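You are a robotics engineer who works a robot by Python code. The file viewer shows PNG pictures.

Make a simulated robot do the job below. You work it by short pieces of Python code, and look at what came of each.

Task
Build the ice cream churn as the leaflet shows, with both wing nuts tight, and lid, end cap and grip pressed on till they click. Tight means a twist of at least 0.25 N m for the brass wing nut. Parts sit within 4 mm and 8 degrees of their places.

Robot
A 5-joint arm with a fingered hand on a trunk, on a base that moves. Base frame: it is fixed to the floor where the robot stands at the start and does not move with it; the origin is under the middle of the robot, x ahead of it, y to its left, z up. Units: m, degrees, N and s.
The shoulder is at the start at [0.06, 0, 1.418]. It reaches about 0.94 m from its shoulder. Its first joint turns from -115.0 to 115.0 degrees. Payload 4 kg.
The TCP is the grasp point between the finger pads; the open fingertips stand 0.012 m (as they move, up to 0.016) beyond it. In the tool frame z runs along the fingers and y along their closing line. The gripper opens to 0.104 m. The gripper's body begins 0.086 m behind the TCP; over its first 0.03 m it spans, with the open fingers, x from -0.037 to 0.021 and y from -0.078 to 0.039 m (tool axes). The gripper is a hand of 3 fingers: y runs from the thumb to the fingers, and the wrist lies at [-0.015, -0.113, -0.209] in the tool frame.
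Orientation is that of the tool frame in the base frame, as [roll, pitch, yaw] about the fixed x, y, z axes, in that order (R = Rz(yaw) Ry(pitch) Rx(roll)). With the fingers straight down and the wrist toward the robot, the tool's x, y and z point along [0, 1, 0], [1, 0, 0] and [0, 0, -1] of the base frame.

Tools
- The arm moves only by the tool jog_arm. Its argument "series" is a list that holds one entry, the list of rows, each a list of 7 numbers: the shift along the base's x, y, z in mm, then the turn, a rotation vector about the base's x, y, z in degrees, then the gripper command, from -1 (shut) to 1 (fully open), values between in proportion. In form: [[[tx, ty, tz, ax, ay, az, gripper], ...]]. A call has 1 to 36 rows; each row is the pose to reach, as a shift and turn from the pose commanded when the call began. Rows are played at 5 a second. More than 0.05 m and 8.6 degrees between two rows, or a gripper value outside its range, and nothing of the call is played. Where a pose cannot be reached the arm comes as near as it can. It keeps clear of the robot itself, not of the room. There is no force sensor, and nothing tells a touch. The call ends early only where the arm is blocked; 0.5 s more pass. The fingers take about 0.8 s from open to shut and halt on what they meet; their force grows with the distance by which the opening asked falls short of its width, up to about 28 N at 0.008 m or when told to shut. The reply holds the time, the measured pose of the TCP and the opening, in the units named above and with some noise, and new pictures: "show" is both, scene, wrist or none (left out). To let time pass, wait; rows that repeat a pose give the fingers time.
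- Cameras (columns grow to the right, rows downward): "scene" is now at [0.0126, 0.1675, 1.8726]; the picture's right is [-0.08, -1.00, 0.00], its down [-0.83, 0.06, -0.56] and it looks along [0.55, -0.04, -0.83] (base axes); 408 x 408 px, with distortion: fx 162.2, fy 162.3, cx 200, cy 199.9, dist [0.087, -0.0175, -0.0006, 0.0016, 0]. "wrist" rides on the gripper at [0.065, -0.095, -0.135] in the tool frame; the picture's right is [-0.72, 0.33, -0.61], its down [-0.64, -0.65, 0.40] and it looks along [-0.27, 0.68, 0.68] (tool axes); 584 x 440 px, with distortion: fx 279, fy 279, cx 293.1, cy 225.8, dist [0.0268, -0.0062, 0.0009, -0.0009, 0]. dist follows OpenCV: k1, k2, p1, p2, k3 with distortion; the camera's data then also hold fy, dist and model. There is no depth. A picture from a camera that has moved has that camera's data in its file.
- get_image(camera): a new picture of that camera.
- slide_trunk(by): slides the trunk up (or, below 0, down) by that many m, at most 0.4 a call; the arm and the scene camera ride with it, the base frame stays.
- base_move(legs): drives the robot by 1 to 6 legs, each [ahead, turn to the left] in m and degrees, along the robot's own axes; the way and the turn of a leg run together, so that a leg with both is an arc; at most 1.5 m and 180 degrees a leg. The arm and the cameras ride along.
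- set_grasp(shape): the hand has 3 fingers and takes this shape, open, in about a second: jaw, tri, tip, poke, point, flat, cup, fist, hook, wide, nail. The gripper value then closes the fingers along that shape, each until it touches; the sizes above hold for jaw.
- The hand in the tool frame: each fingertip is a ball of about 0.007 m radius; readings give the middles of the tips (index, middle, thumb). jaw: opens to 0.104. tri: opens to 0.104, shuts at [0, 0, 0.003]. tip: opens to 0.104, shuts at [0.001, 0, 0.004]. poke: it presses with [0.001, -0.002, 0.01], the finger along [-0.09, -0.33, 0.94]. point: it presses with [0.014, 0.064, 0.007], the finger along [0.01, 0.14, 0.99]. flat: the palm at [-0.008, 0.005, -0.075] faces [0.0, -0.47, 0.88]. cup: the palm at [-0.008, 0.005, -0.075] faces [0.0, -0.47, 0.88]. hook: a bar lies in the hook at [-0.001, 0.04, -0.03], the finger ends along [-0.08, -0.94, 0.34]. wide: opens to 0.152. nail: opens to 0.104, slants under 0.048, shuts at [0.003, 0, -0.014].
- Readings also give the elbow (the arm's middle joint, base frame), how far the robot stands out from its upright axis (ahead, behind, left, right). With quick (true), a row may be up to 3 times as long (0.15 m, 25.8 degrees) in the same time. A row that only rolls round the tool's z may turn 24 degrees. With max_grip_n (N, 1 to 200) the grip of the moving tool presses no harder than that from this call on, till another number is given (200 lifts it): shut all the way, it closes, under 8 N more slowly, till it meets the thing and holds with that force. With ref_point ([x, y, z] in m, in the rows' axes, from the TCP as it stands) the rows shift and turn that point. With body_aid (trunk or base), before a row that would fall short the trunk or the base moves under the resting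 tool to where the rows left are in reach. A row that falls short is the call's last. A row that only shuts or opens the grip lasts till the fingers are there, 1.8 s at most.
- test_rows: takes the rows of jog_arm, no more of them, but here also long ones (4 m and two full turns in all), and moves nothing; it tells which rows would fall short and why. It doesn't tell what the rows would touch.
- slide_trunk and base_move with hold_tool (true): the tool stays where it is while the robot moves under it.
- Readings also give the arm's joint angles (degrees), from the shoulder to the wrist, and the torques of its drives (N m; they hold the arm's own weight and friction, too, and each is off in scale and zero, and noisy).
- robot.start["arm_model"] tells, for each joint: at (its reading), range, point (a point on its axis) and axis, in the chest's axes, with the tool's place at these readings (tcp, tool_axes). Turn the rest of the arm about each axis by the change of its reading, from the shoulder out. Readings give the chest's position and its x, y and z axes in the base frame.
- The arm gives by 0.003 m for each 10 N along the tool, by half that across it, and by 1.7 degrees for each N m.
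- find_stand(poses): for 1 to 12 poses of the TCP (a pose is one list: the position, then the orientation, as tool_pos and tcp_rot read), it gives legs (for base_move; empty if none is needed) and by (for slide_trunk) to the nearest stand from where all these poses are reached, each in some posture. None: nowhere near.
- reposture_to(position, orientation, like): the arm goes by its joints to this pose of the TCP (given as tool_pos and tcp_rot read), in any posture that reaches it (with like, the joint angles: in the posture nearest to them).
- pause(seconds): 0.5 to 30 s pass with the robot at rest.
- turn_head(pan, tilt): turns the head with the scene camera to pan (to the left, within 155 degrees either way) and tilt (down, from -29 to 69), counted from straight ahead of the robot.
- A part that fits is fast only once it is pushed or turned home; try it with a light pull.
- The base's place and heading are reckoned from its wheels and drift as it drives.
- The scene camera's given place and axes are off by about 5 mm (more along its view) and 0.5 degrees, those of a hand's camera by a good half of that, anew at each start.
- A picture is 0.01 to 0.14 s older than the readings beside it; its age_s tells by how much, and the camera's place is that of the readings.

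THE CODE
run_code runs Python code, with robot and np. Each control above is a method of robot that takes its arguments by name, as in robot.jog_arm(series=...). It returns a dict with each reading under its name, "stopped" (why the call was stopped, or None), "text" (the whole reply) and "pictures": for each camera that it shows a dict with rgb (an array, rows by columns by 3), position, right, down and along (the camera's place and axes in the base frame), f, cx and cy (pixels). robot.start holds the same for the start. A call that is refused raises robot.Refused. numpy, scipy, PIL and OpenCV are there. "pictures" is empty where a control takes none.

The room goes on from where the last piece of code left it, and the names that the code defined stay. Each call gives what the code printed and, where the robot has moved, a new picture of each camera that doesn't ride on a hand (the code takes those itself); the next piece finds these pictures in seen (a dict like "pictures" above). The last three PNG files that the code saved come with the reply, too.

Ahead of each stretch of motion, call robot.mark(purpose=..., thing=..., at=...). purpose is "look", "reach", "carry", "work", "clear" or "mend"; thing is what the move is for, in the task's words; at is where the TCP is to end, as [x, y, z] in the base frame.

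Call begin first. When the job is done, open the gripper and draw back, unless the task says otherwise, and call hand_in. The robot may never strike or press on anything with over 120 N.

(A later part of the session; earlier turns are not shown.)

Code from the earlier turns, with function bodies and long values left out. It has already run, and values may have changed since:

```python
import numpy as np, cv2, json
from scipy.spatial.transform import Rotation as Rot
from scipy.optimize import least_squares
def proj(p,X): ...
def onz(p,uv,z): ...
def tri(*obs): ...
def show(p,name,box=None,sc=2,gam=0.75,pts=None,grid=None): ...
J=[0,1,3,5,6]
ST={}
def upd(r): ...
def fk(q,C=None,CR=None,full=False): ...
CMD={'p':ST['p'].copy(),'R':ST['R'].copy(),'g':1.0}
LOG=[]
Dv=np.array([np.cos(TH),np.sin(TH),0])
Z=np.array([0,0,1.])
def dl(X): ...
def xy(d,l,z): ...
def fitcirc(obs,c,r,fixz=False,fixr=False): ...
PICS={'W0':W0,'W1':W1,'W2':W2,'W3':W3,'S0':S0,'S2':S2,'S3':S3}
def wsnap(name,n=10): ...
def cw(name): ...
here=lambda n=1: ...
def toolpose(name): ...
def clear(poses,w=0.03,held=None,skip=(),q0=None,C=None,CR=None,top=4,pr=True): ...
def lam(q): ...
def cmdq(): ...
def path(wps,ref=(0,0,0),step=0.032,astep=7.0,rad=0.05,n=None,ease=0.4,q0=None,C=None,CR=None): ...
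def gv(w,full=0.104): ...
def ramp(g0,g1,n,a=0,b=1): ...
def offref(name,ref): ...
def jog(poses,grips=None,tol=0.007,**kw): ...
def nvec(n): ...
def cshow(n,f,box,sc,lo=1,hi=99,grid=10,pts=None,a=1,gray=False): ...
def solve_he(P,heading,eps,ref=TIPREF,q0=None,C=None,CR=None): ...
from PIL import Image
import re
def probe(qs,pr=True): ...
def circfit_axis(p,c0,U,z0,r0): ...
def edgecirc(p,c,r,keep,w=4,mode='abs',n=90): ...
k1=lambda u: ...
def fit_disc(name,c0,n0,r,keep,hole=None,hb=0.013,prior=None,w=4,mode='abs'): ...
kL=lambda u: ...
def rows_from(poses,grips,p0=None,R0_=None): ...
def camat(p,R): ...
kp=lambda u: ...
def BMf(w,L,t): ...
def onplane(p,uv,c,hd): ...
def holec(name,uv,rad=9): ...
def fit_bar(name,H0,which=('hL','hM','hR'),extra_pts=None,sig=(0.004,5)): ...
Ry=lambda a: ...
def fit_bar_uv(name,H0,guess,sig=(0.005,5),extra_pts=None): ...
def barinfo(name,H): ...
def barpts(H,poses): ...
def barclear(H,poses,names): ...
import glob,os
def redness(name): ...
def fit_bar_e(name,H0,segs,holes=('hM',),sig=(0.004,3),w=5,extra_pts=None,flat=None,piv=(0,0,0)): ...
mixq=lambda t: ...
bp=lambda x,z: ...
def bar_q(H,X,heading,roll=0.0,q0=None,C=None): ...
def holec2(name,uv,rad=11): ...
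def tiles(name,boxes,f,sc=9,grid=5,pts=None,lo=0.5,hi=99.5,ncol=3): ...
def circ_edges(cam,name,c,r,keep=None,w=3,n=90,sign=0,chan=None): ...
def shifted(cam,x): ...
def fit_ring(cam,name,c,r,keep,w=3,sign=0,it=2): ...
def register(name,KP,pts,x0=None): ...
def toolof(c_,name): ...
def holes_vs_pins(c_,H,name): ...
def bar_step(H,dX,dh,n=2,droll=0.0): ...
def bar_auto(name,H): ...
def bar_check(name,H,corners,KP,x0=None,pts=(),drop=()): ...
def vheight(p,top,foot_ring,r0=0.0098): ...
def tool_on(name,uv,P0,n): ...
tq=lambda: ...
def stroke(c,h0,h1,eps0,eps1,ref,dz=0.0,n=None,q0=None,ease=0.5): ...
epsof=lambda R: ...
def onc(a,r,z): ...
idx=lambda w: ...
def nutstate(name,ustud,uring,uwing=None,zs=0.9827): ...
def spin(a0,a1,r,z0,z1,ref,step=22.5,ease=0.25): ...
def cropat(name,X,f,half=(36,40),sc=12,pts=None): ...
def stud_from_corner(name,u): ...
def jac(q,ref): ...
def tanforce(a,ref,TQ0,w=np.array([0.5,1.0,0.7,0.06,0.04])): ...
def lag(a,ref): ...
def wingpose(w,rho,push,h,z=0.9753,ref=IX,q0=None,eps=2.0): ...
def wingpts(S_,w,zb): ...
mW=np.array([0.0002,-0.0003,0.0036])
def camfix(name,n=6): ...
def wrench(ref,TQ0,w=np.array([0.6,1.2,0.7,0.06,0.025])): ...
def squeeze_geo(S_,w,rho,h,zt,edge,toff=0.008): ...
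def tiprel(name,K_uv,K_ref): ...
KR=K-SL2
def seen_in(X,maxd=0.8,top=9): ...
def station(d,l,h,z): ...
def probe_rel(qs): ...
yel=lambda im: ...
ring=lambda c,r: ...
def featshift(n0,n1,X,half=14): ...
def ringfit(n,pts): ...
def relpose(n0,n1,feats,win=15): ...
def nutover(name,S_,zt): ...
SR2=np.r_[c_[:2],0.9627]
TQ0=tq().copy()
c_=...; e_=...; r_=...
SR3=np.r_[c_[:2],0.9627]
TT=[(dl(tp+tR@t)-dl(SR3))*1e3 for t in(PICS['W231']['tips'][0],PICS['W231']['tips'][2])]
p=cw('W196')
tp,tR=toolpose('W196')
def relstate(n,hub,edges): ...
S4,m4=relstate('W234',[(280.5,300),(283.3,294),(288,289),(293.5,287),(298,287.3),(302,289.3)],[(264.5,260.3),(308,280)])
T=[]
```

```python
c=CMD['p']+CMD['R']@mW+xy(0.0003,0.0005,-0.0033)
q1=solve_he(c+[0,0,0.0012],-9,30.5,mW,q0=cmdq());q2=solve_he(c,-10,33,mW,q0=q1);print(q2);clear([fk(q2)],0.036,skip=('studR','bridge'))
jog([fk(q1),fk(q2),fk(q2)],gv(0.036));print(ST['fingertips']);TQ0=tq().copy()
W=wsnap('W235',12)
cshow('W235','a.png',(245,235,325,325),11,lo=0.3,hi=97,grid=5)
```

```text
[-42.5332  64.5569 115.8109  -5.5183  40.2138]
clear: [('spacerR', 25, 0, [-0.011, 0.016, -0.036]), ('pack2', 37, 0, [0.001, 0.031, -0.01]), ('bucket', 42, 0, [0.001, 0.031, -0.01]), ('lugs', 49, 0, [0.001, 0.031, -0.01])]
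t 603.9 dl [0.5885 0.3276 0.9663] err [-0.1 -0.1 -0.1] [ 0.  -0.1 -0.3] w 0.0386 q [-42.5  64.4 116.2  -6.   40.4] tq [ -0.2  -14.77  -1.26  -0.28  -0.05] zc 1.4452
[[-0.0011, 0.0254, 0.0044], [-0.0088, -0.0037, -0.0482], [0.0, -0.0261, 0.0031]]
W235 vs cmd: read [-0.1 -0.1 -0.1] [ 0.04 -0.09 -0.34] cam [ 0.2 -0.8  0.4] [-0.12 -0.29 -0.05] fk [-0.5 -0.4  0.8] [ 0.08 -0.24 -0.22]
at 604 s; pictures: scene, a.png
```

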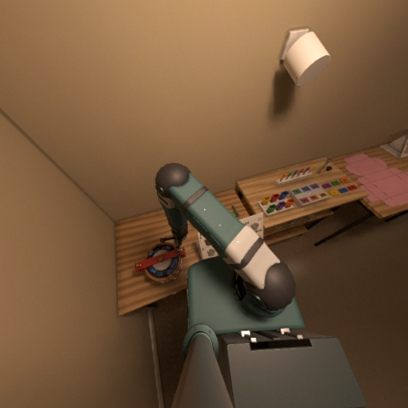

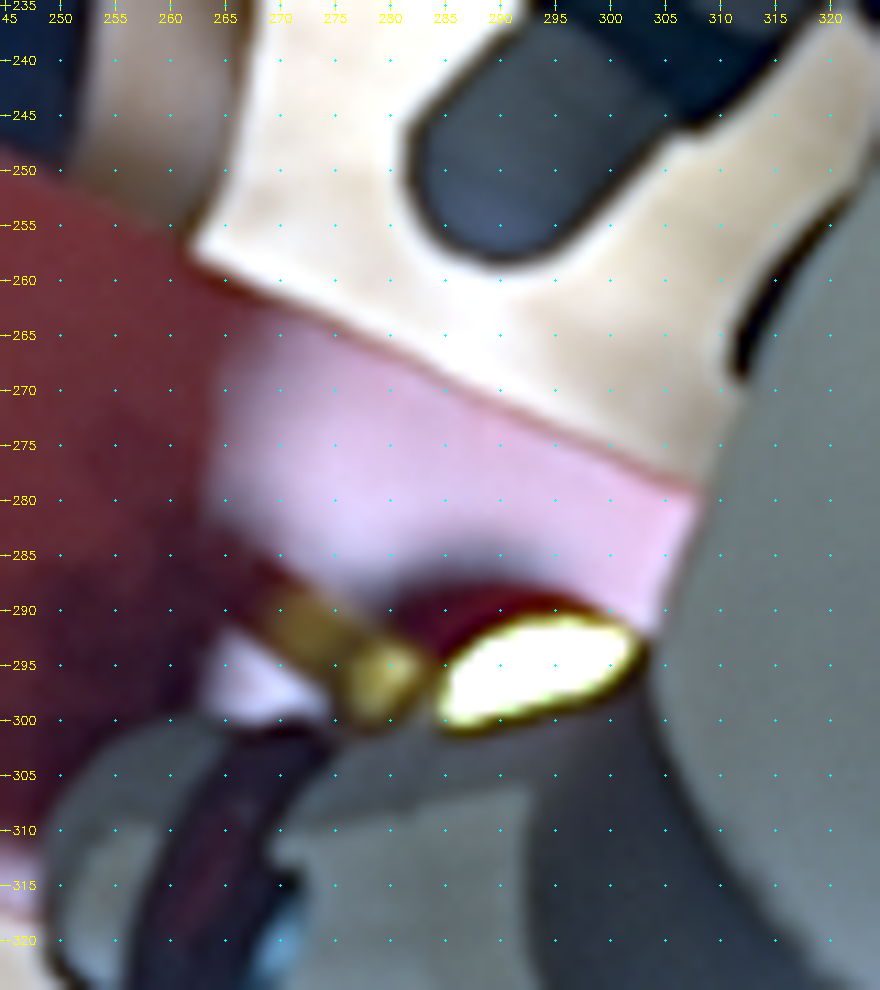

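```python
S5,m5=relstate('W235',[(284,298.5),(286.5,294.5),(290.5,291.7),(295,290.3),(299,290.7),(302,292)],[(262,258.3),(307,279.3)])
jog(here(1),-1.0,max_grip_n=14);print(ST['fingertips']);wrench(mW,TQ0)
W=wsnap('W236',4)
if ST['width']>0.009:
    jog(here(1),-1.0,max_grip_n=200);print(ST['fingertips']);wrench(mW,TQ0)
    W=wsnap('W237',4)
else: PICS['W237']=PICS['W236']
jog(here(3),[-1.0,gv(0.036),gv(0.036)]);print(ST['fingertips']);wrench(mW,TQ0)
W=wsnap('W238',12)
T=[]
for n in('W235','W236','W237','W238'): cshow(n,'t1.png',(245,245,325,325),9,lo=0.3,hi=97,grid=5);T.append(np.array(Image.open('t1.png')))
os.remove('t1.png');Image.fromarray(np.vstack([np.hstack(T[:2]),np.hstack(T[2:])])).save('a.png')
```

```text
W235 [0.5768 0.3128 0.9627] 0.2 edges [array([17.1, 29.9]), array([17.6, -4.2])] index [ 30.7  10.  -13.3] thumb [-11.1  18.4  15.7] mid [ 9.8 14.2  1.2]
t 606.2 dl [0.5885 0.3283 0.9651] err [ 0.1  0.6 -1.3] [ 0.1 -0.2 -0.2] w 0.0063 q [-42.6  64.4 116.3  -6.1  40.5] tq [  2.39 -14.11  -0.81   0.    -0.19] zc 1.445
[[0.0046, -0.0061, 0.0004], [-0.009, -0.0032, -0.0539], [0.0013, -0.014, 0.0005]]
   F [ 1.6 -5.5 -0.1] twist 0.008 (roll only -0.141)
W236 vs cmd: read [ 0.1  0.6 -1.3] [ 0.09 -0.23 -0.15] cam [-0.3  1.7  0.1] [ 0.08 -0.37 -0.07] fk [-0.3  1.3  0.6] [ 0.05 -0.25 -0.18]
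t 607.8 dl [0.5878 0.3285 0.9653] err [-0.6  1.  -1.1] [ 0.  -0.1 -0.1] w 0.0349 q [-42.5  64.5 116.3  -6.1  40.4] tq [  0.63 -15.41  -1.28  -0.23  -0.09] zc 1.445
[[-0.0006, 0.0252, 0.0042], [-0.0084, -0.0024, -0.0483], [0.0001, -0.0255, 0.0024]]
   F [ 0.7 -1.7  0.9] twist -0.002 (roll only -0.040)
W238 vs cmd: read [-0.6  1.  -1.1] [ 0.04 -0.09 -0.14] cam [-0.8  0.3 -0.1] [-0.07 -0.25 -0.11] fk [-0.5 -0.2 -0.2] [ 0.04 -0.14 -0.22]
at 608 s; pictures: scene, a.png
```

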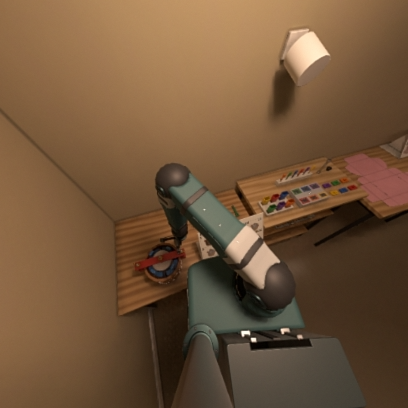

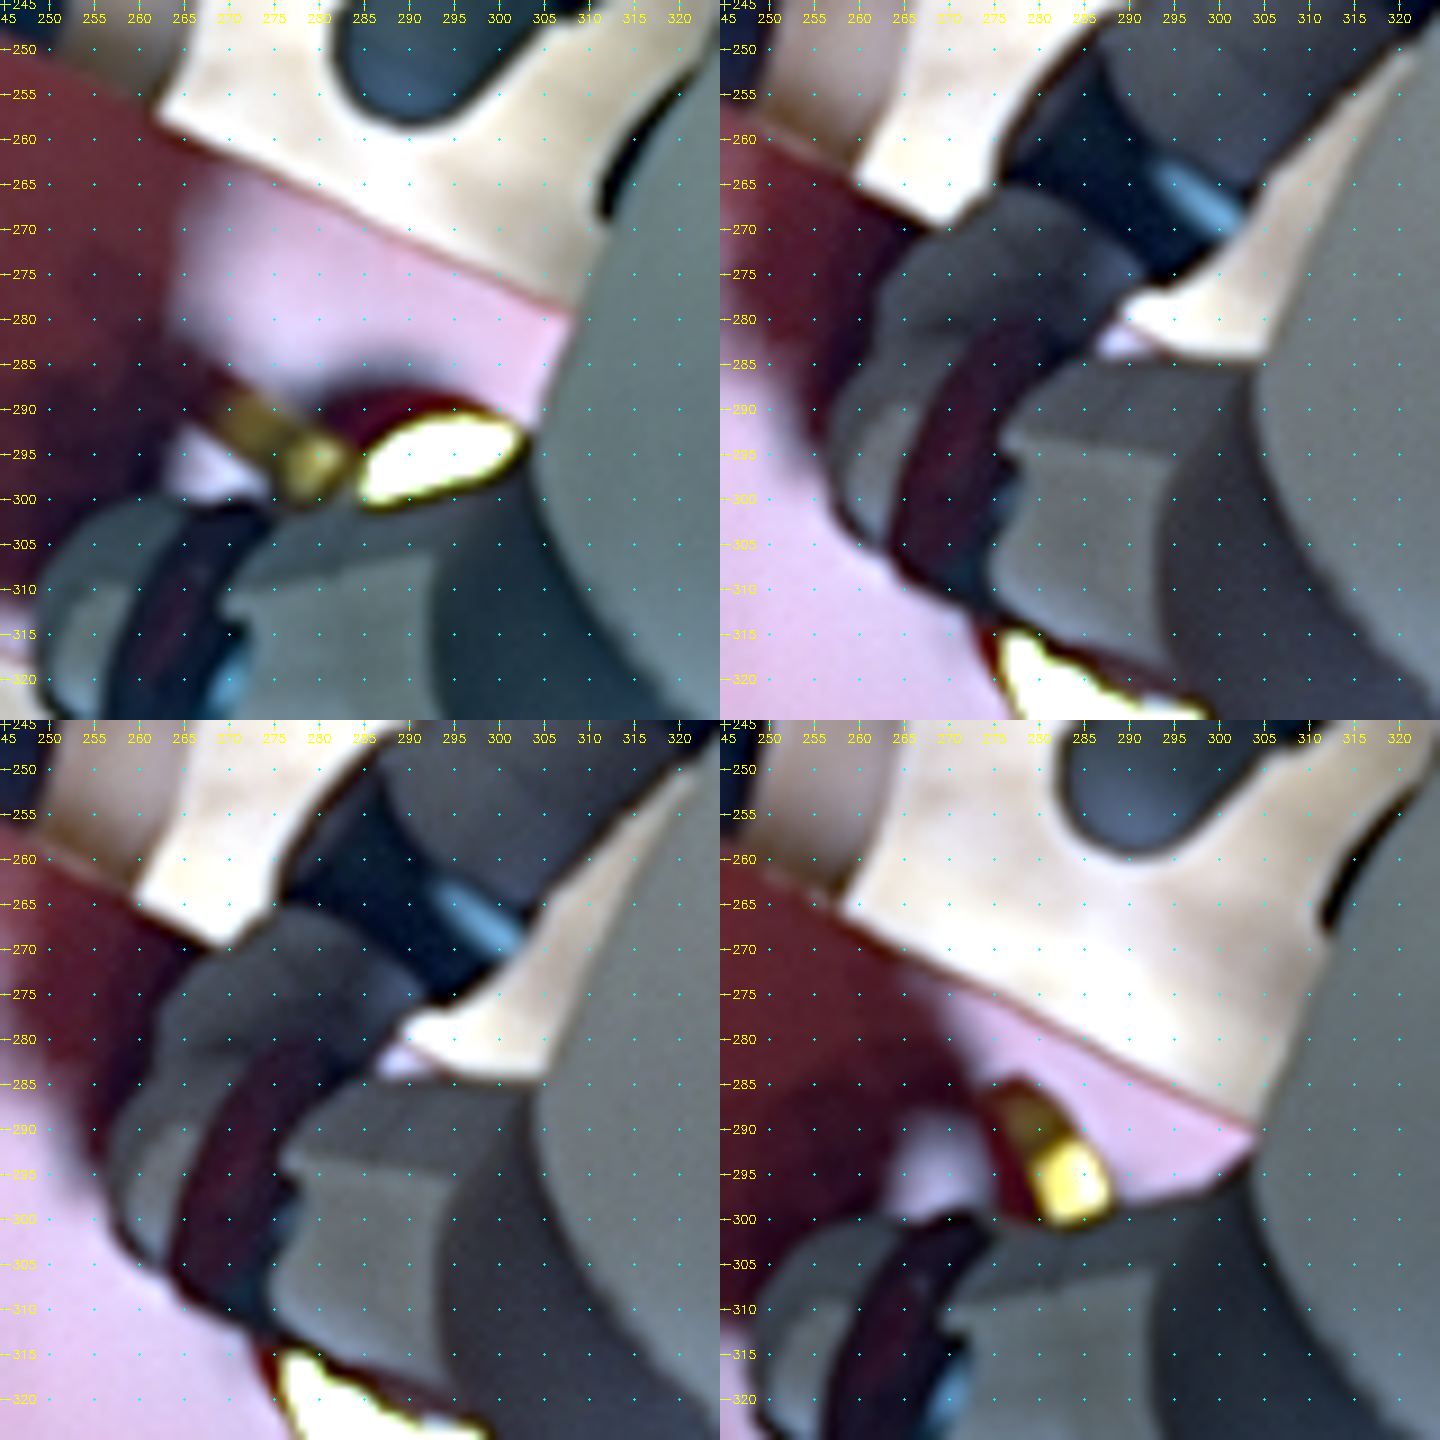

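```python
show(PICS['W238'],'w.png',sc=2,gam=0.7)
show(PICS['W235'],'b.png',sc=2,gam=0.7)
cshow('W238','a.png',(235,255,335,365),9,lo=0.3,hi=97,grid=5)
for n in('W235','W238'):
    p=cw(n);print(n,[dl(onz(p,u,0.9627)).round(4).tolist() for u in ([(262,258.3),(307,279.3)] if n=='W235' else [(258.5,266.3),(304,290.7)])])
print(featshift('W235','W238',xy(0.5748,0.4328,0.9707),18))
```

```text
W235 [[0.594, 0.3428, 0.9627], [0.5945, 0.3087, 0.9627]]
W238 [[0.5873, 0.3434, 0.9627], [0.5857, 0.3083, 0.9627]]
(np.float64(-2.25), np.float64(1.0), 0.986)
at 608 s; pictures: w.png, b.png, a.png
```

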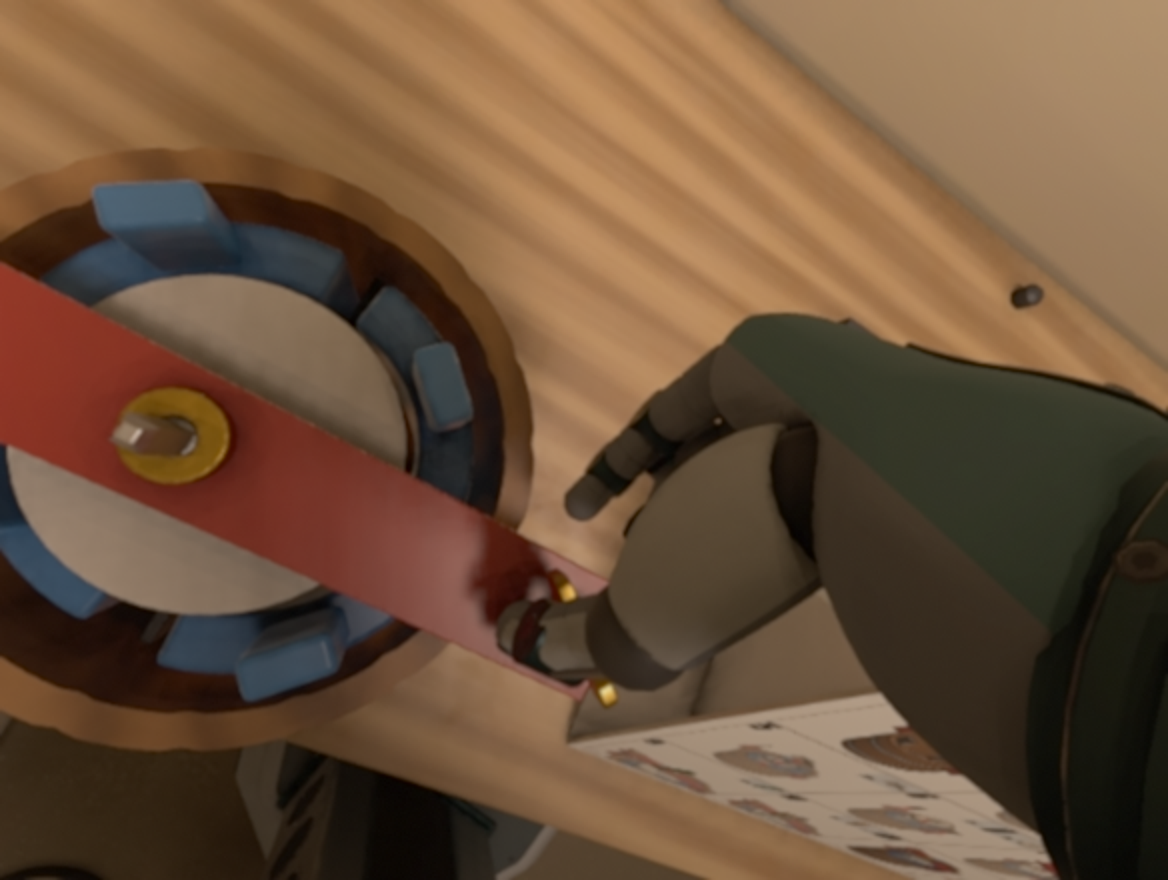

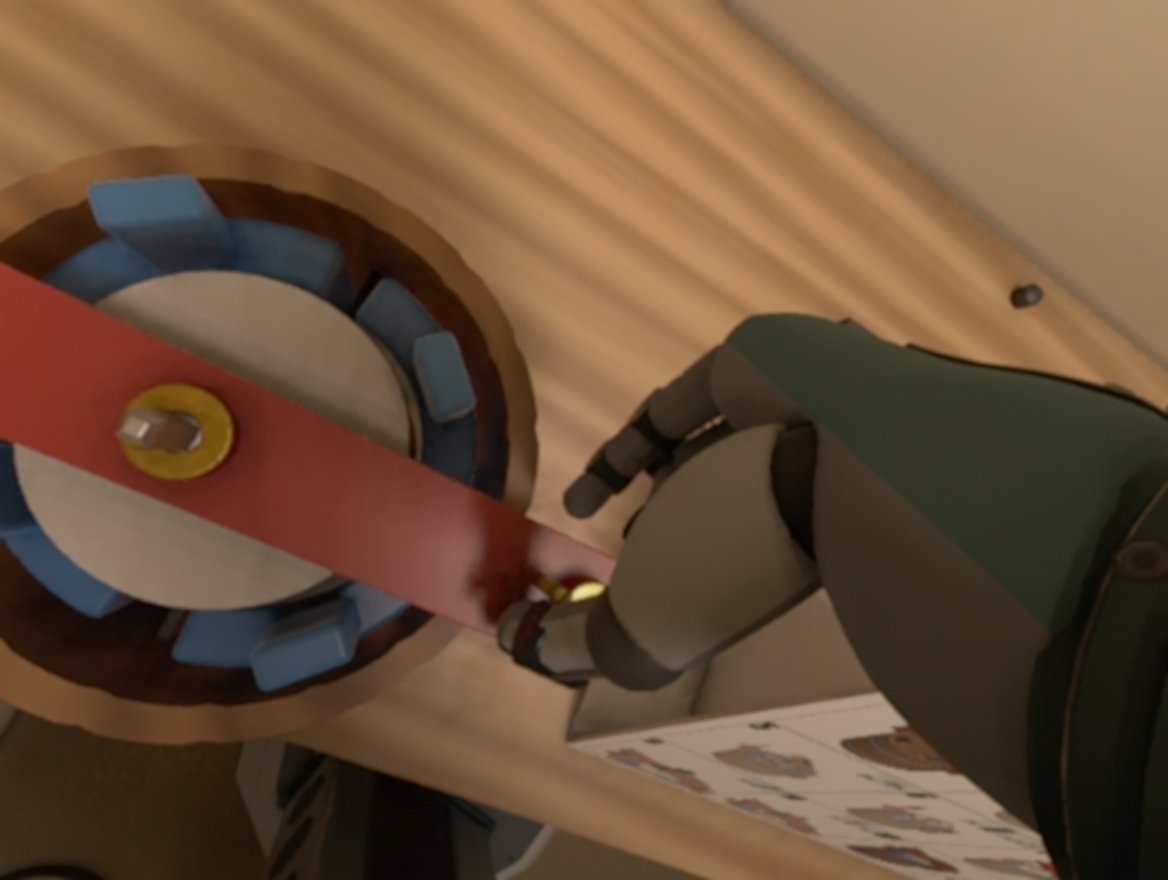

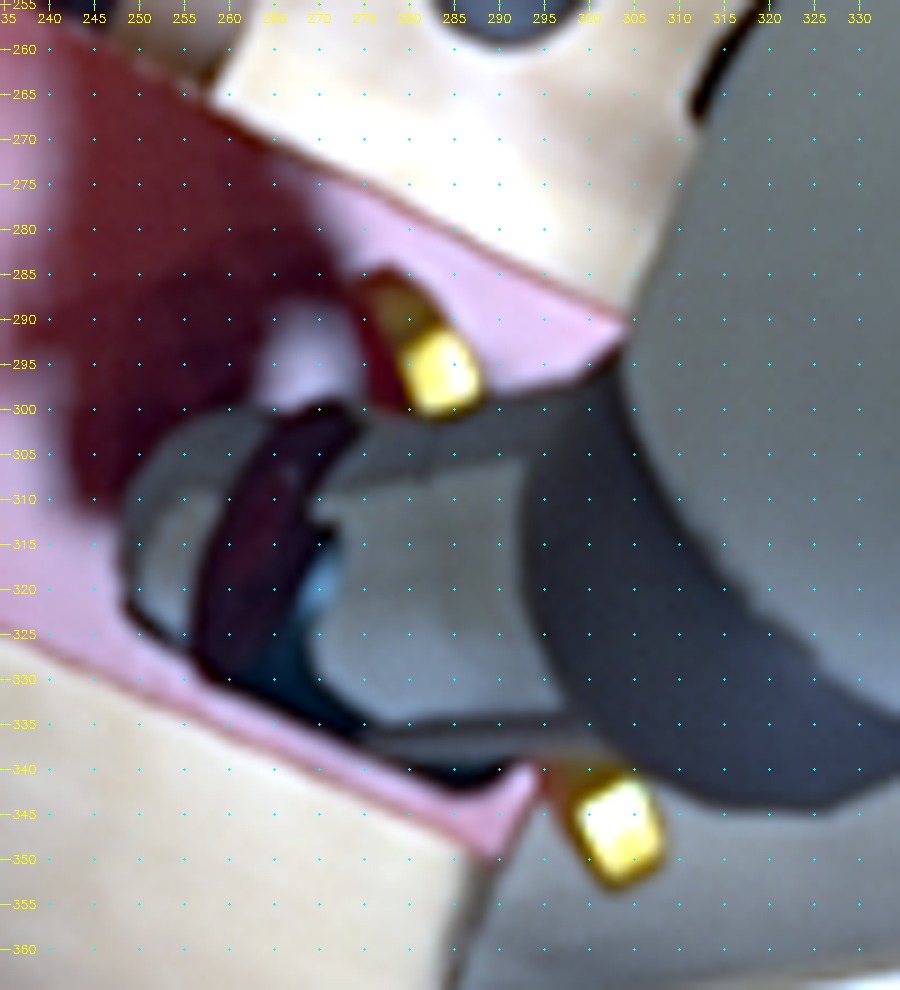

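```python
p=cw('W238');A=onz(p,(283.5,295.7),0.9812);B=onz(p,(303.4,347),0.9812);v=dl(A)-dl(B);print('wing',np.degrees(np.arctan2(v[1],v[0])),np.hypot(*v[:2]),dl((A+B)/2))
for n,us in(('W235',[(0,132),(307,279.3),(0,220),(245,315.5)]),('W238',[(0,131.5),(304,290.7),(0,222),(289.5,350)])):
    p=cw(n);X=[dl(onz(p,u,0.9627)) for u in us];print(n,[np.degrees(np.arctan2(*(X[i]-X[i+1])[1::-1])).round(1) for i in(0,2)],X[3])
p=cw('W217');A=onz(p,(69.3,19),0.9812);B=onz(p,(66.3,46),0.9812);v=dl(A)-dl(B);print('left wing',np.degrees(np.arctan2(v[1],v[0])),np.hypot(*v[:2]))
for i,t in enumerate(LOG):
    m=re.search(r'time[^\d]*([\d.]+)',t)
print(LOG[-1])
```

```text
wing 48.494978417472865 0.033189327975946266 [0.5678 0.3141 0.9812]
W235 [np.float64(90.1), np.float64(90.8)] [0.5578 0.3363 0.9627]
W238 [np.float64(87.6), np.float64(87.8)] [0.5477 0.3003 0.9627]
left wing 61.045397188210686 0.032930707077445
clock: 607.8
tool_pos: [0.6513, 0.1709, 0.9653]
tcp_rot: [-147.0, -3.4, 63.2]
width: 0.0349
shape: tip
fingertips: [[-0.0006, 0.0252, 0.0042], [-0.0084, -0.0024, -0.0483], [0.0001, -0.0255, 0.0024]]
joint angles: [-42.5, 64.5, 0.0, 116.3, 0.0, -6.1, 40.4]
joint torques: [0.63, -15.41, 0.54, -1.28, 0.06, -0.23, -0.09]
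elbow: [0.6248, 0.1287, 1.558]
joints allow a turn about the tool's z of: [0.0, 0.0]
trunk travel left (down, up): [-0.958, 0.032]
robot x, y, heading: [0.2549, 0.0852, -28.9]
stands out: [0.39, 0.286, 0.339, 0.326]
chest position: [0.2573, 0.0824, 1.445]
chest axes: [[0.8738, -0.4864, 0.0], [0.4864, 0.8738, -0.0004], [0.0002, 0.0004, 1.0]]
head pan, tilt: [-4.3, 56.2]
at 608 s; pictures: none, as the robot has not moved
```

```python
SRn=xy(0.5678,0.3141,0.9627);wN=48.5
az=np.degrees(np.arctan2(*(dl(SRn-ST['C']-ST['CR']@[0.06,0,0])[1::-1])));print(az)
for h in(84,80,76,70,60,50,40):
    for e_ in(0,6,10):
        q=solve_he(SRn+[0,0,0.012],h,e_,mW,q0=[-50,75,135,-70,-35]);R_=fk(q)[1]
        print(h,e_,q.round(0),round(solve_he.e,2),'lean %.0f'%np.degrees(np.arcsin(R_[2,0])),probe([q]) if solve_he.e<0.05 else '')
```

```text
33.33910160952794
84 0 [-53.  88. 131. -99. -64.] 0.0 lean -51 OK
84 6 [-53.  81. 134. -86. -64.] 0.0 lean -44 OK
84 10 [-52.  76. 134. -75. -63.] 0.0 lean -38 OK
80 0 [-52.  84. 133. -91. -58.] 0.0 lean -44 OK
80 6 [-52.  77. 134. -78. -57.] 0.0 lean -38 OK
80 10 [-52.  73. 134. -68. -57.] 0.0 lean -33 OK
76 0 [-51.  80. 134. -85. -52.] 0.0 lean -38 OK
76 6 [-51.  74. 135. -72. -52.] 0.0 lean -32 OK
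76 10 [-51.  70. 134. -62. -51.] 0.0 lean -28 OK
70 0 [-51.  76. 135. -77. -44.] 0.0 lean -31 OK
70 6 [-51.  71. 134. -65. -44.] 0.0 lean -26 OK
70 10 [-51.  68. 133. -56. -44.] 0.0 lean -23 OK
60 0 [-49.  72. 134. -69. -32.] 0.0 lean -21 OK
60 6 [-49.  68. 133. -57. -32.] 0.0 lean -18 OK
60 10 [-49.  66. 132. -49. -32.] 0.0 lean -16 OK
50 0 [-48.  70. 134. -64. -21.] 0.0 lean -13 OK
50 6 [-48.  67. 133. -52. -21.] 0.0 lean -11 OK
50 10 [-48.  65. 131. -45. -21.] 0.0 lean -10 OK
40 0 [-47.  70. 134. -61. -10.] 0.0 lean -6 OK
40 6 [-47.  66. 132. -50. -10.] 0.0 lean -5 OK
40 10 [-47.  65. 131. -43. -10.] 0.0 lean -5 OK
at 608 s; pictures: scene
```

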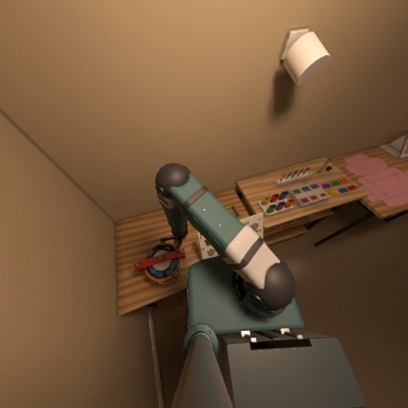

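```python
def jaxes(q,C=None,CR=None):
    R=fk(q,C,CR)[1];A=[]
    for i in range(5): d=np.zeros(5);d[i]=0.01;A.append(Rot.from_matrix(fk(q+d,C,CR)[1]@R.T).as_rotvec()/np.radians(0.01))
    return np.array(A)
def gbasis(q):
    C0=np.zeros(3);I=np.eye(3);p,R,pts=fk(q,C0,I,True);A=jaxes(q,C0,I)
    hand=lambda a:[a@np.cross(R[:,k],Z) for k in range(3)]
    arm=lambda a,v:[a@np.cross(v,Z),v[2]]
    return [np.r_[1.0],np.r_[1,hand(A[1]),arm(A[1],pts[3]-pts[2]),arm(A[1],pts[2]-pts[1])],np.r_[1,hand(A[2]),arm(A[2],pts[3]-pts[2])],np.r_[1,hand(A[3])],np.r_[1,hand(A[4])]]
Q_=[];T_=[]
for t in LOG:
    try: Q_.append(np.array(eval(re.search(r'joint angles: (\[.*?\])',t).group(1)))[J]);T_.append(np.array(eval(re.search(r'joint torques: (\[.*?\])',t).group(1)))[J])
    except Exception: pass
Q_=np.array(Q_);T_=np.array(T_);B_=[gbasis(q) for q in Q_];dQ=np.vstack([np.zeros(5),np.diff(Q_,axis=0)]);GC=[]
for j,sc in enumerate((0.3,0.3,0.25,0.04,0.015)):
    X=np.array([np.r_[b[j],np.tanh(dq[j]/0.5)] for b,dq in zip(B_,dQ)]);s=least_squares(lambda x:(X@x-T_[:,j])/sc,np.linalg.lstsq(X,T_[:,j],rcond=None)[0],loss='cauchy');GC.append(s.x);r_=X@s.x-T_[:,j]
    print(j,s.x.round(3),'MAD sd',(1.48*np.median(np.abs(r_))).round(3),len(X))
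def free(q): return np.array([b@c[:-1] for b,c in zip(gbasis(q),GC)])
for q,t in list(zip(Q_,T_))[-34:]: print(q,(t-free(q)).round(2))
```

```text
0 [0.379 0.121] MAD sd 0.351 283
1 [ 0.978  0.112  0.639  1.19  19.13  -2.538 50.139 -1.487 -0.066] MAD sd 0.596 283
2 [ 0.375  0.124  0.685  1.009 21.987  2.313 -0.087] MAD sd 0.348 283
3 [-0.132  0.04   0.464  0.591  0.004] MAD sd 0.099 283
4 [-1.0500e-01 -3.4912e+05  1.1718e+10  1.5550e+10  4.0000e-03] MAD sd 0.029 283
[10.7 71.5 72.9 -4.8  8.3] [-0.04  0.1   0.06  0.02  0.01]
[10.5 88.6 45.9  5.2  8.4] [ 0.39  0.25  0.28 -0.05 -0.  ]
[10.4 92.4 41.4  5.9  8.5] [-0.17  0.5  -0.18  0.08  0.01]
[10.5 94.2 37.  10.5  9.1] [ 0.2  -0.22  0.04  0.05  0.02]
[10.5 94.2 37.1 10.4  9. ] [-0.02 -0.01 -0.14 -0.01 -0.  ]
[-43.7  64.7 137.6 -60.5   8.8] [ 0.23 -0.52  0.04 -0.03 -0.01]
[-43.8  67.6 135.4 -61.5   8.9] [ 0.8   1.44  0.41  0.29 -0.07]
[-43.7  67.4 136.  -61.7   8.8] [ 0.26  0.28  0.2  -0.03 -0.01]
[-43.6  67.9 135.8 -62.1   8.7] [ 0.88  2.45  0.51  0.66 -0.11]
[-43.6  67.7 135.6 -61.6   8.7] [ 0.81  1.   -0.86  0.23 -0.08]
[-43.6  67.2 135.8 -61.3   8.7] [-0.02  0.27 -0.02  0.03 -0.01]
[-43.4  68.  135.2 -61.7   8.6] [ 0.33  0.8   0.72  0.23 -0.04]
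[-43.5  68.8 134.8 -61.9   8.7] [ 0.26  1.54  1.14  0.36 -0.04]
[-43.6  69.3 134.3 -61.9   8.7] [-0.07  0.57  0.05  0.04  0.  ]
[-43.6  69.8 133.8 -62.    8.8] [-0.56  0.62  0.08  0.09  0.04]
[-43.6  70.2 133.6 -62.2   8.7] [-0.9   1.51  0.57  0.31  0.02]
[-40.9  78.9 133.3 -78.3  41.9] [-0.11  2.4   0.98  0.54 -0.07]
[-41.9  67.6 136.6 -57.1  -5.6] [ 0.46 -0.11  0.24 -0.03 -0.03]
[-42.2  68.  136.7 -58.1  -5.7] [ 1.22  1.14  1.41  0.32 -0.05]
[-47.2  68.1 136.5 -57.6  -5.6] [ 0.36 -0.94 -1.47 -0.26  0.02]
[-46.2  67.7 135.6 -56.3  -5.5] [ 0.93 -0.9  -0.94 -0.25 -0.02]
[-44.8  67.6 135.3 -56.   -5.7] [ 1.61 -0.39 -0.58 -0.06  0.02]
[-43.3  67.8 135.7 -56.8  -5.6] [ 1.53  0.73  0.65  0.1  -0.05]
[-42.3  68.  136.5 -58.   -5.5] [ 1.38  0.79  1.41  0.34 -0.06]
[-41.6  68.8 137.5 -59.9  -5.8] [ 1.23  2.12  2.54  0.76 -0.09]
[-41.5  69.4 138.5 -61.7  -5.7] [ 0.09  3.91  4.96  1.27 -0.06]
[-42.4  59.4 124.7 -16.8  40.9] [ 0.57 -0.49  0.25 -0.05 -0.02]
[-42.4  64.  121.7 -18.4  40.9] [-0.15  0.24  0.16 -0.05  0.03]
[-42.3  63.9 121.9 -18.6  40.8] [-0.9   1.22 -0.23 -0.02  0.03]
[-42.1  63.9 121.9 -18.8  40.7] [ 0.71  1.2   0.88  0.22 -0.12]
[-42.4  64.1 121.7 -18.5  40.9] [ 0.15 -0.28  0.01  0.    0.01]
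[-42.5  64.4 116.2  -6.   40.4] [-0.58  0.36  0.08 -0.04  0.05]
[-42.6  64.4 116.3  -6.1  40.5] [ 2.01  1.01  0.51  0.24 -0.09]
[-42.5  64.5 116.3  -6.1  40.4] [ 0.25 -0.3   0.03  0.01  0.01]
at 608 s; pictures: none, as the robot has not moved
```

```python
GC=[]
for j,sc in enumerate((0.3,0.3,0.25,0.04,0.015)):
    X=np.array([np.r_[b[j],0.0] for b in B_]);s=least_squares(lambda x:np.r_[(X@x-T_[:,j])/sc,x*(0.3 if j>=3 else 0.01)],np.zeros(X.shape[1]),loss='cauchy' );
    x0=np.linalg.lstsq(np.vstack([X,np.eye(X.shape[1])*0.01]),np.r_[T_[:,j],np.zeros(X.shape[1])],rcond=None)[0]
    s=least_squares(lambda x:np.r_[(X@x-T_[:,j])/sc,x*(0.3 if j>=3 else 0.005)],x0,loss='cauchy');GC.append(s.x);print(j,s.x.round(3),(1.48*np.median(np.abs(X@s.x-T_[:,j]))).round(3))
def twist(n=1,ref=mW,T0=0):
    "net force and clockwise twist of the hand on the thing, from n readings"
    T=[tq()]
    for i in range(n-1): r=upd(robot.pause(seconds=0.5));T.append(tq())
    q=ST['q'];d=np.mean(T,0)-free(q)-T0;w=np.hypot(np.array([0.3,0.35,0.2,0.04,0.02])/np.sqrt(n),[0.12,0.25,0.12,0.025,0.008])
    A=np.c_[jac(q,ref),-jaxes(q)[:,2],jaxes(q)[:,:2]]/w[:,None];A=np.vstack([A,np.diag([1/4,1/4,1/4,1e-3,1/0.03,1/0.03])]);Ai=np.linalg.pinv(A);x=Ai@np.r_[d/w,np.zeros(6)]
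    print('   dtq',d.round(2),'F',dl(x[:3]).round(1),'twist %.3f +- %.3f'%(x[3],np.sqrt((Ai[3]**2).sum())));return x
c=CMD['p']+CMD['R']@mW;O=offref('W238',mW)*[1,1,0.5];print(O)
cT=SRn+[0,0,0.0125]-O
qa=solve_he(cT,83,9,mW,q0=[-52,76,134,-75,-60]);print(qa)
P=path([c+[0,0,0.036]+0.003*Dv,(cT+[0,0,0.036],lam(qa)-8,qa[4]+20),(cT+[0,0,0.022],lam(qa),qa[4])],ref=mW,rad=0.016,ease=0.4,astep=7.5,step=0.02)
G=[gv(0.036)]*4+ramp(gv(0.036),gv(0.030),len(P)-4,0.1,0.8);print(len(P));clear(P[2:],0.036,skip=('bridge',))
print([[(dl(p_+R_@[0,s*0.024,0.0036]-SRn)*1e3).round().tolist() for s in(1,-1)] for p_,R_ in P[::2]])
```

```text
0 [0.38 0.  ] 0.399
1 [ 1.372  0.125  0.626  1.465 19.676 -1.934 50.634 -1.701  0.   ] 0.646
2 [ 0.54   0.115  0.651  1.08  22.011  2.85   0.   ] 0.361
3 [-0.131  0.042  0.465  0.592  0.   ] 0.098
4 [-0.093  0.065  0.013 -0.01   0.   ] 0.026
[-0.0008  0.0003 -0.0001]
[-52.283   76.1508 134.4446 -75.6458 -61.5678]
19
clear: [('studR', 31, 16, [0.0, -0.03, -0.01]), ('spacerR', 33, 0, [0.001, 0.031, -0.01]), ('lid', 57, 0, [0.001, 0.031, -0.01]), ('pack2', 60, 0, [0.001, 0.031, -0.01])]
[[[40.0, 11.0, -1.0], [0.0, 18.0, 25.0]], [[41.0, 11.0, 24.0], [1.0, 16.0, 49.0]], [[39.0, 14.0, 28.0], [-3.0, 9.0, 50.0]], [[36.0, 17.0, 32.0], [-6.0, 2.0, 49.0]], [[31.0, 19.0, 37.0], [-8.0, -6.0, 49.0]], [[24.0, 21.0, 40.0], [-9.0, -12.0, 49.0]], [[17.0, 22.0, 44.0], [-9.0, -18.0, 50.0]], [[10.0, 23.0, 44.0], [-7.0, -22.0, 50.0]], [[6.0, 23.0, 37.0], [-4.0, -23.0, 44.0]], [[4.0, 24.0, 31.0], [-2.0, -23.0, 38.0]]]
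at 608 s; pictures: none, as the robot has not moved
```

```python
robot.mark(purpose='reach',thing='brass wing nut',at=[float(v) for v in fk(qa)[0]])
jog(P,G,max_grip_n=200);print(ST['fingertips']);twist(1)
W=wsnap('W239',12)
cropat('W239',SRn+[0,0,0.01],'a.png',half=(60,55),sc=9,pts=proj(cw('W239'),wingpts(SRn,48.5,0.9627)));
```

```text
Traceback (most recent call last):
  File "code444", line 2, in <module>
    jog(P,G,max_grip_n=200);print(ST['fingertips']);twist(1)
    ~~~^^^^^^^^^^^^^^^^^^^^
  File "code49", line 10, in jog
    if not t.startswith('every row is in reach'): raise RuntimeError('not moved: '+t)
                                                  ^^^^^^^^^^^^^^^^^^^^^^^^^^^^^^^^^^^
RuntimeError: not moved: would fall short: row 18, 19 (row 18: the arm would meet the robot's body; short by 0.004 m and 6.0 degrees; no clear posture reaches the last pose from here; with body_aid the robot looks for a place from which the rows are in reach)
fingertips at the last pose, as now bent (base frame): [[0.638, 0.184, 0.993], [0.606, 0.175, 1.043], [0.619, 0.138, 1.001]]
at 608 s; pictures: scene
```

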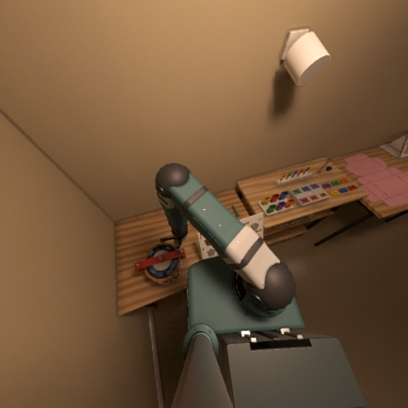

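```python
qh=solve_he(cT+[0,0,0.021],83,17,mW,q0=qa);print(qh,lam(qh),lam(qa))
P=path([c+[0,0,0.036]+0.003*Dv,(cT+[0,0,0.036],lam(qh)-8,qh[4]+20),(cT+[0,0,0.021],lam(qh),qh[4])],ref=mW,rad=0.016,ease=0.4,astep=7.5,step=0.02)
P2=path([(cT+[0,0,0.008],lam(qa)-4,qa[4]),(cT,lam(qa),qa[4])],ref=mW,q0=qh,n=4,rad=0.005)
print(robot.test_rows(series=[rows_from(P+P2,[0]*len(P+P2))])['text'][:200])
G=[gv(0.036)]*4+ramp(gv(0.036),gv(0.030),len(P)-4,0.1,0.8)
jog(P,G,max_grip_n=200);print(ST['fingertips']);twist(1)
W=wsnap('W239',12)
cropat('W239',SRn+[0,0,0.01],'a.png',half=(60,55),sc=9,pts=proj(cw('W239'),wingpts(SRn,48.5,0.9627)));
```

```text
[-52.0191  63.5739 135.7724 -51.2682 -58.7968] 31.921912318218943 45.05043439984914
every row is in reach
fingertips at the last pose, as now bent (base frame): [[0.638, 0.184, 0.971], [0.606, 0.175, 1.021], [0.619, 0.138, 0.979]]
t 611.8 dl [0.5653 0.314  0.9982] err [-2.3 -0.9 -1.1] [-0.1  0.1 -0.1] w 0.0299 q [-51.9  63.5 135.9 -51.1 -58.8] tq [  0.   -12.77   0.6   -0.43  -0.08] zc 1.4427
[[-0.0006, 0.0213, 0.0038], [-0.0086, -0.0027, -0.0473], [0.0005, -0.0229, 0.003]]
   dtq [-0.38  0.54 -0.25  0.07 -0.01] F [-0.1  1.  -1.9] twist -0.064 +- 0.044
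W239 vs cmd: read [-2.3 -0.9 -1.1] [-0.12  0.12 -0.09] cam [-1.5 -0.4 -0.8] [-0.1   0.13  0.05] fk [-1.  -0.7 -2.2] [-0.08  0.2  -0.11]
at 612 s; pictures: scene, a.png
```

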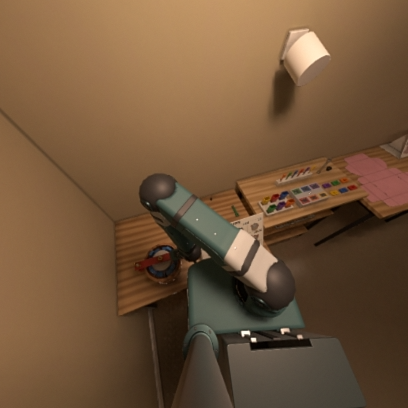

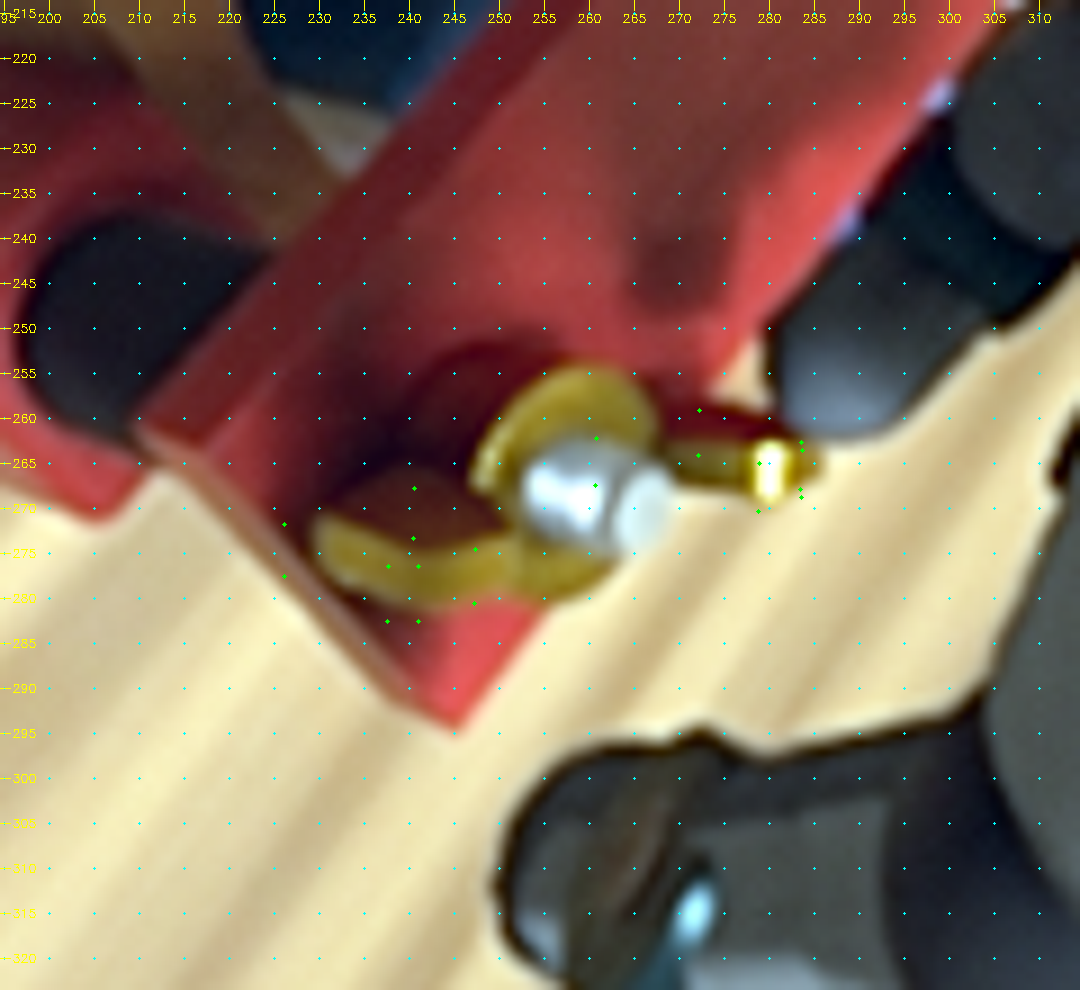

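```python
p=cw('W239');S6=onz(p,(266,270.2),0.9827);print(dl(S6),'corners',dl(onz(p,(216.5,265),0.9627))-dl(S6),dl(onz(p,(245.3,294.7),0.9627))-dl(S6))
O=offref('W239',mW);print(O)
mT=np.array([0.0,-0.0007,0.0035])
cT=np.r_[S6[:2],0.9627+0.0125]-O
qa=solve_he(cT,83,9,mT,q0=qa)
P2=path([(cT+[0,0,0.008],lam(qa)-4,qa[4]),(cT,lam(qa),qa[4])],ref=mT,n=4,rad=0.005)
jog(P2+P2[-1:],[gv(0.030)]*3+[gv(0.024)]*2);print(ST['fingertips']);twist(1,mT)
W=wsnap('W240',12)
cropat('W240',S6,'a.png',half=(55,55),sc=10,pts=proj(cw('W240'),S6));
```

```text
[0.5668 0.3156 0.9827] corners [-0.0201 -0.016  -0.02  ] [ 0.0167 -0.0165 -0.02  ]
[-0.0015 -0.0004 -0.0008]
t 613.2 dl [0.5642 0.3165 0.9778] err [-2.1 -0.8 -0.8] [ 0.   0.2 -0.1] w 0.025 q [-52.6  75.6 134.6 -74.6 -60.9] tq [ -0.07 -13.04   2.07  -0.41  -0.01] zc 1.4427
[[-0.0006, 0.0193, 0.0038], [-0.0086, -0.0027, -0.0473], [-0.0012, -0.0215, 0.0034]]
   dtq [-0.45  0.15  0.    0.23  0.05] F [-0.8  0.9 -1.4] twist -0.021 +- 0.053
W240 vs cmd: read [-2.1 -0.8 -0.8] [ 0.02  0.25 -0.13] cam [-1.1 -0.9 -1. ] [-0.02  0.26  0.09] fk [-1.4 -0.5 -2.3] [-0.02  0.27 -0.07]
at 613 s; pictures: scene, a.png
```

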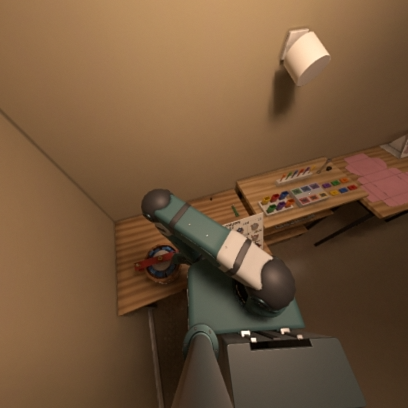

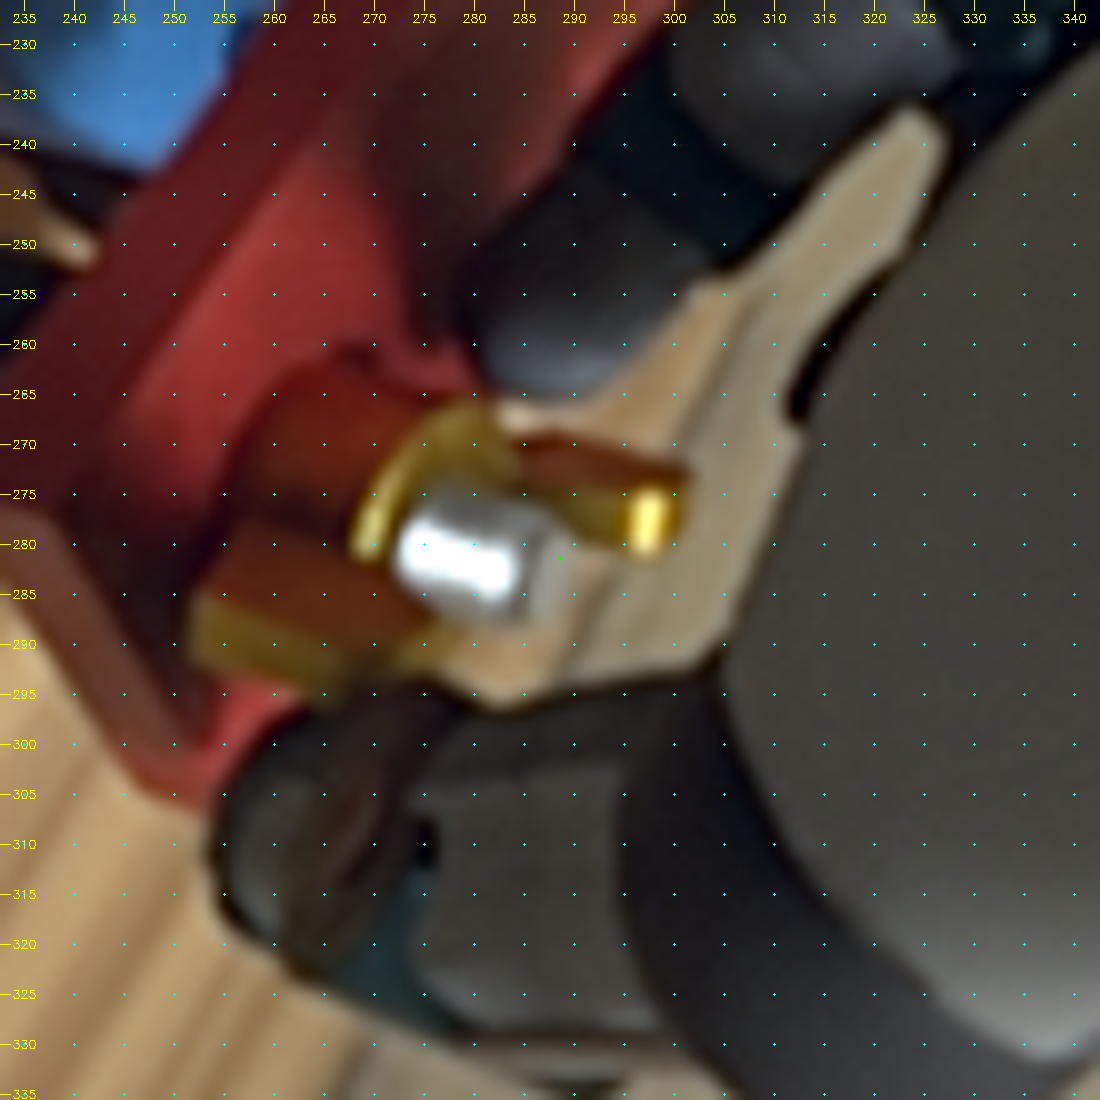

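```python
def wingrel(n,ustud,w):
    p=cw(n);tp,tR=toolpose(n);S_=onz(p,ustud,0.9827);o=''
    for i,nm in((0,'index'),(2,'thumb')):
        v=tp+tR@PICS[n]['tips'][i]-S_;o+=' %s along %.1f off %.1f z %.1f |'%(nm,v@nvec(w)*1e3*(1-i),v@nvec(w+90)*1e3*(1-i),v[2]*1e3+20)
    print(n,dl(S_).round(4),o);return S_
S7=wingrel('W240',(287,283.3),48.5)
X_,r_=tri((cw('W239'),(266,270.2)),(cw('W240'),(287,283.3)),(cw('W238'),proj(cw('W238'),(onz(cw('W238'),(283.5,295.7),0.9812)+onz(cw('W238'),(303.4,347),0.9812))/2+[0,0,0.0015])));print(dl(X_),r_)
```

```text
W240 [0.5661 0.3137 0.9827]  index along 18.5 off 10.8 z 9.2 | thumb along 14.5 off 12.2 z 16.3 |
[0.5674 0.3147 0.9823] [0.0011 0.0005 0.0008]
at 613 s; pictures: none, as the robot has not moved
```

```python
robot.mark(purpose='work',thing='brass wing nut',at=[float(v) for v in CMD['p']])
cN=CMD['p']+CMD['R']@mT-0.0008*nvec(48.5)+[0,0,-0.0006];hN=83
def turnto(h,e_,lat=0.0,n=None,g=None):
    global hN
    q=cmdq();e0=epsof(CMD['R']);c0=CMD['p']+CMD['R']@mT;n=n or int(np.ceil(abs(h-hN)/4.0));P=[]
    for t in np.linspace(0,1,n+1)[1:]:
        q=solve_he(c0+(cN+lat*nvec(wN+90)-c0)*t,hN+(h-hN)*t,e0+(e_-e0)*t,mT,q0=q);assert solve_he.e<0.05;P.append(fk(q))
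    jog(P,g,tol=0.012);hN=h;print('   tips',ST['fingertips'][0],ST['fingertips'][2])
turnto(62,2,0.001);twist(3,mT)
W=wsnap('W241',8)
cropat('W241',S6,'a.png',half=(55,55),sc=10);
```

```text
t 614.9 dl [0.5653 0.3167 0.977 ] err [-1.  -0.8 -1.6] [0.  0.2 0.3] w 0.0261 q [-50.2  71.2 134.4 -65.6 -34.3] tq [ -4.41 -12.62   1.71  -0.51   0.48] zc 1.4434
   tips [-0.0006, 0.0193, 0.0038] [-0.0055, -0.0232, 0.002]
   dtq [-3.25  0.12 -0.08 -0.03  0.39] F [-5.4  7.8 -0.1] twist 0.017 +- 0.039
W241 vs cmd: read [-1.8 -0.9 -0.1] [0.03 0.1  0.2 ] cam [-0.6 -0.8  0.5] [ 0.11 -0.    0.2 ] fk [-2.4  0.6 -1.9] [0.04 0.15 0.2 ]
at 616 s; pictures: scene, a.png
```

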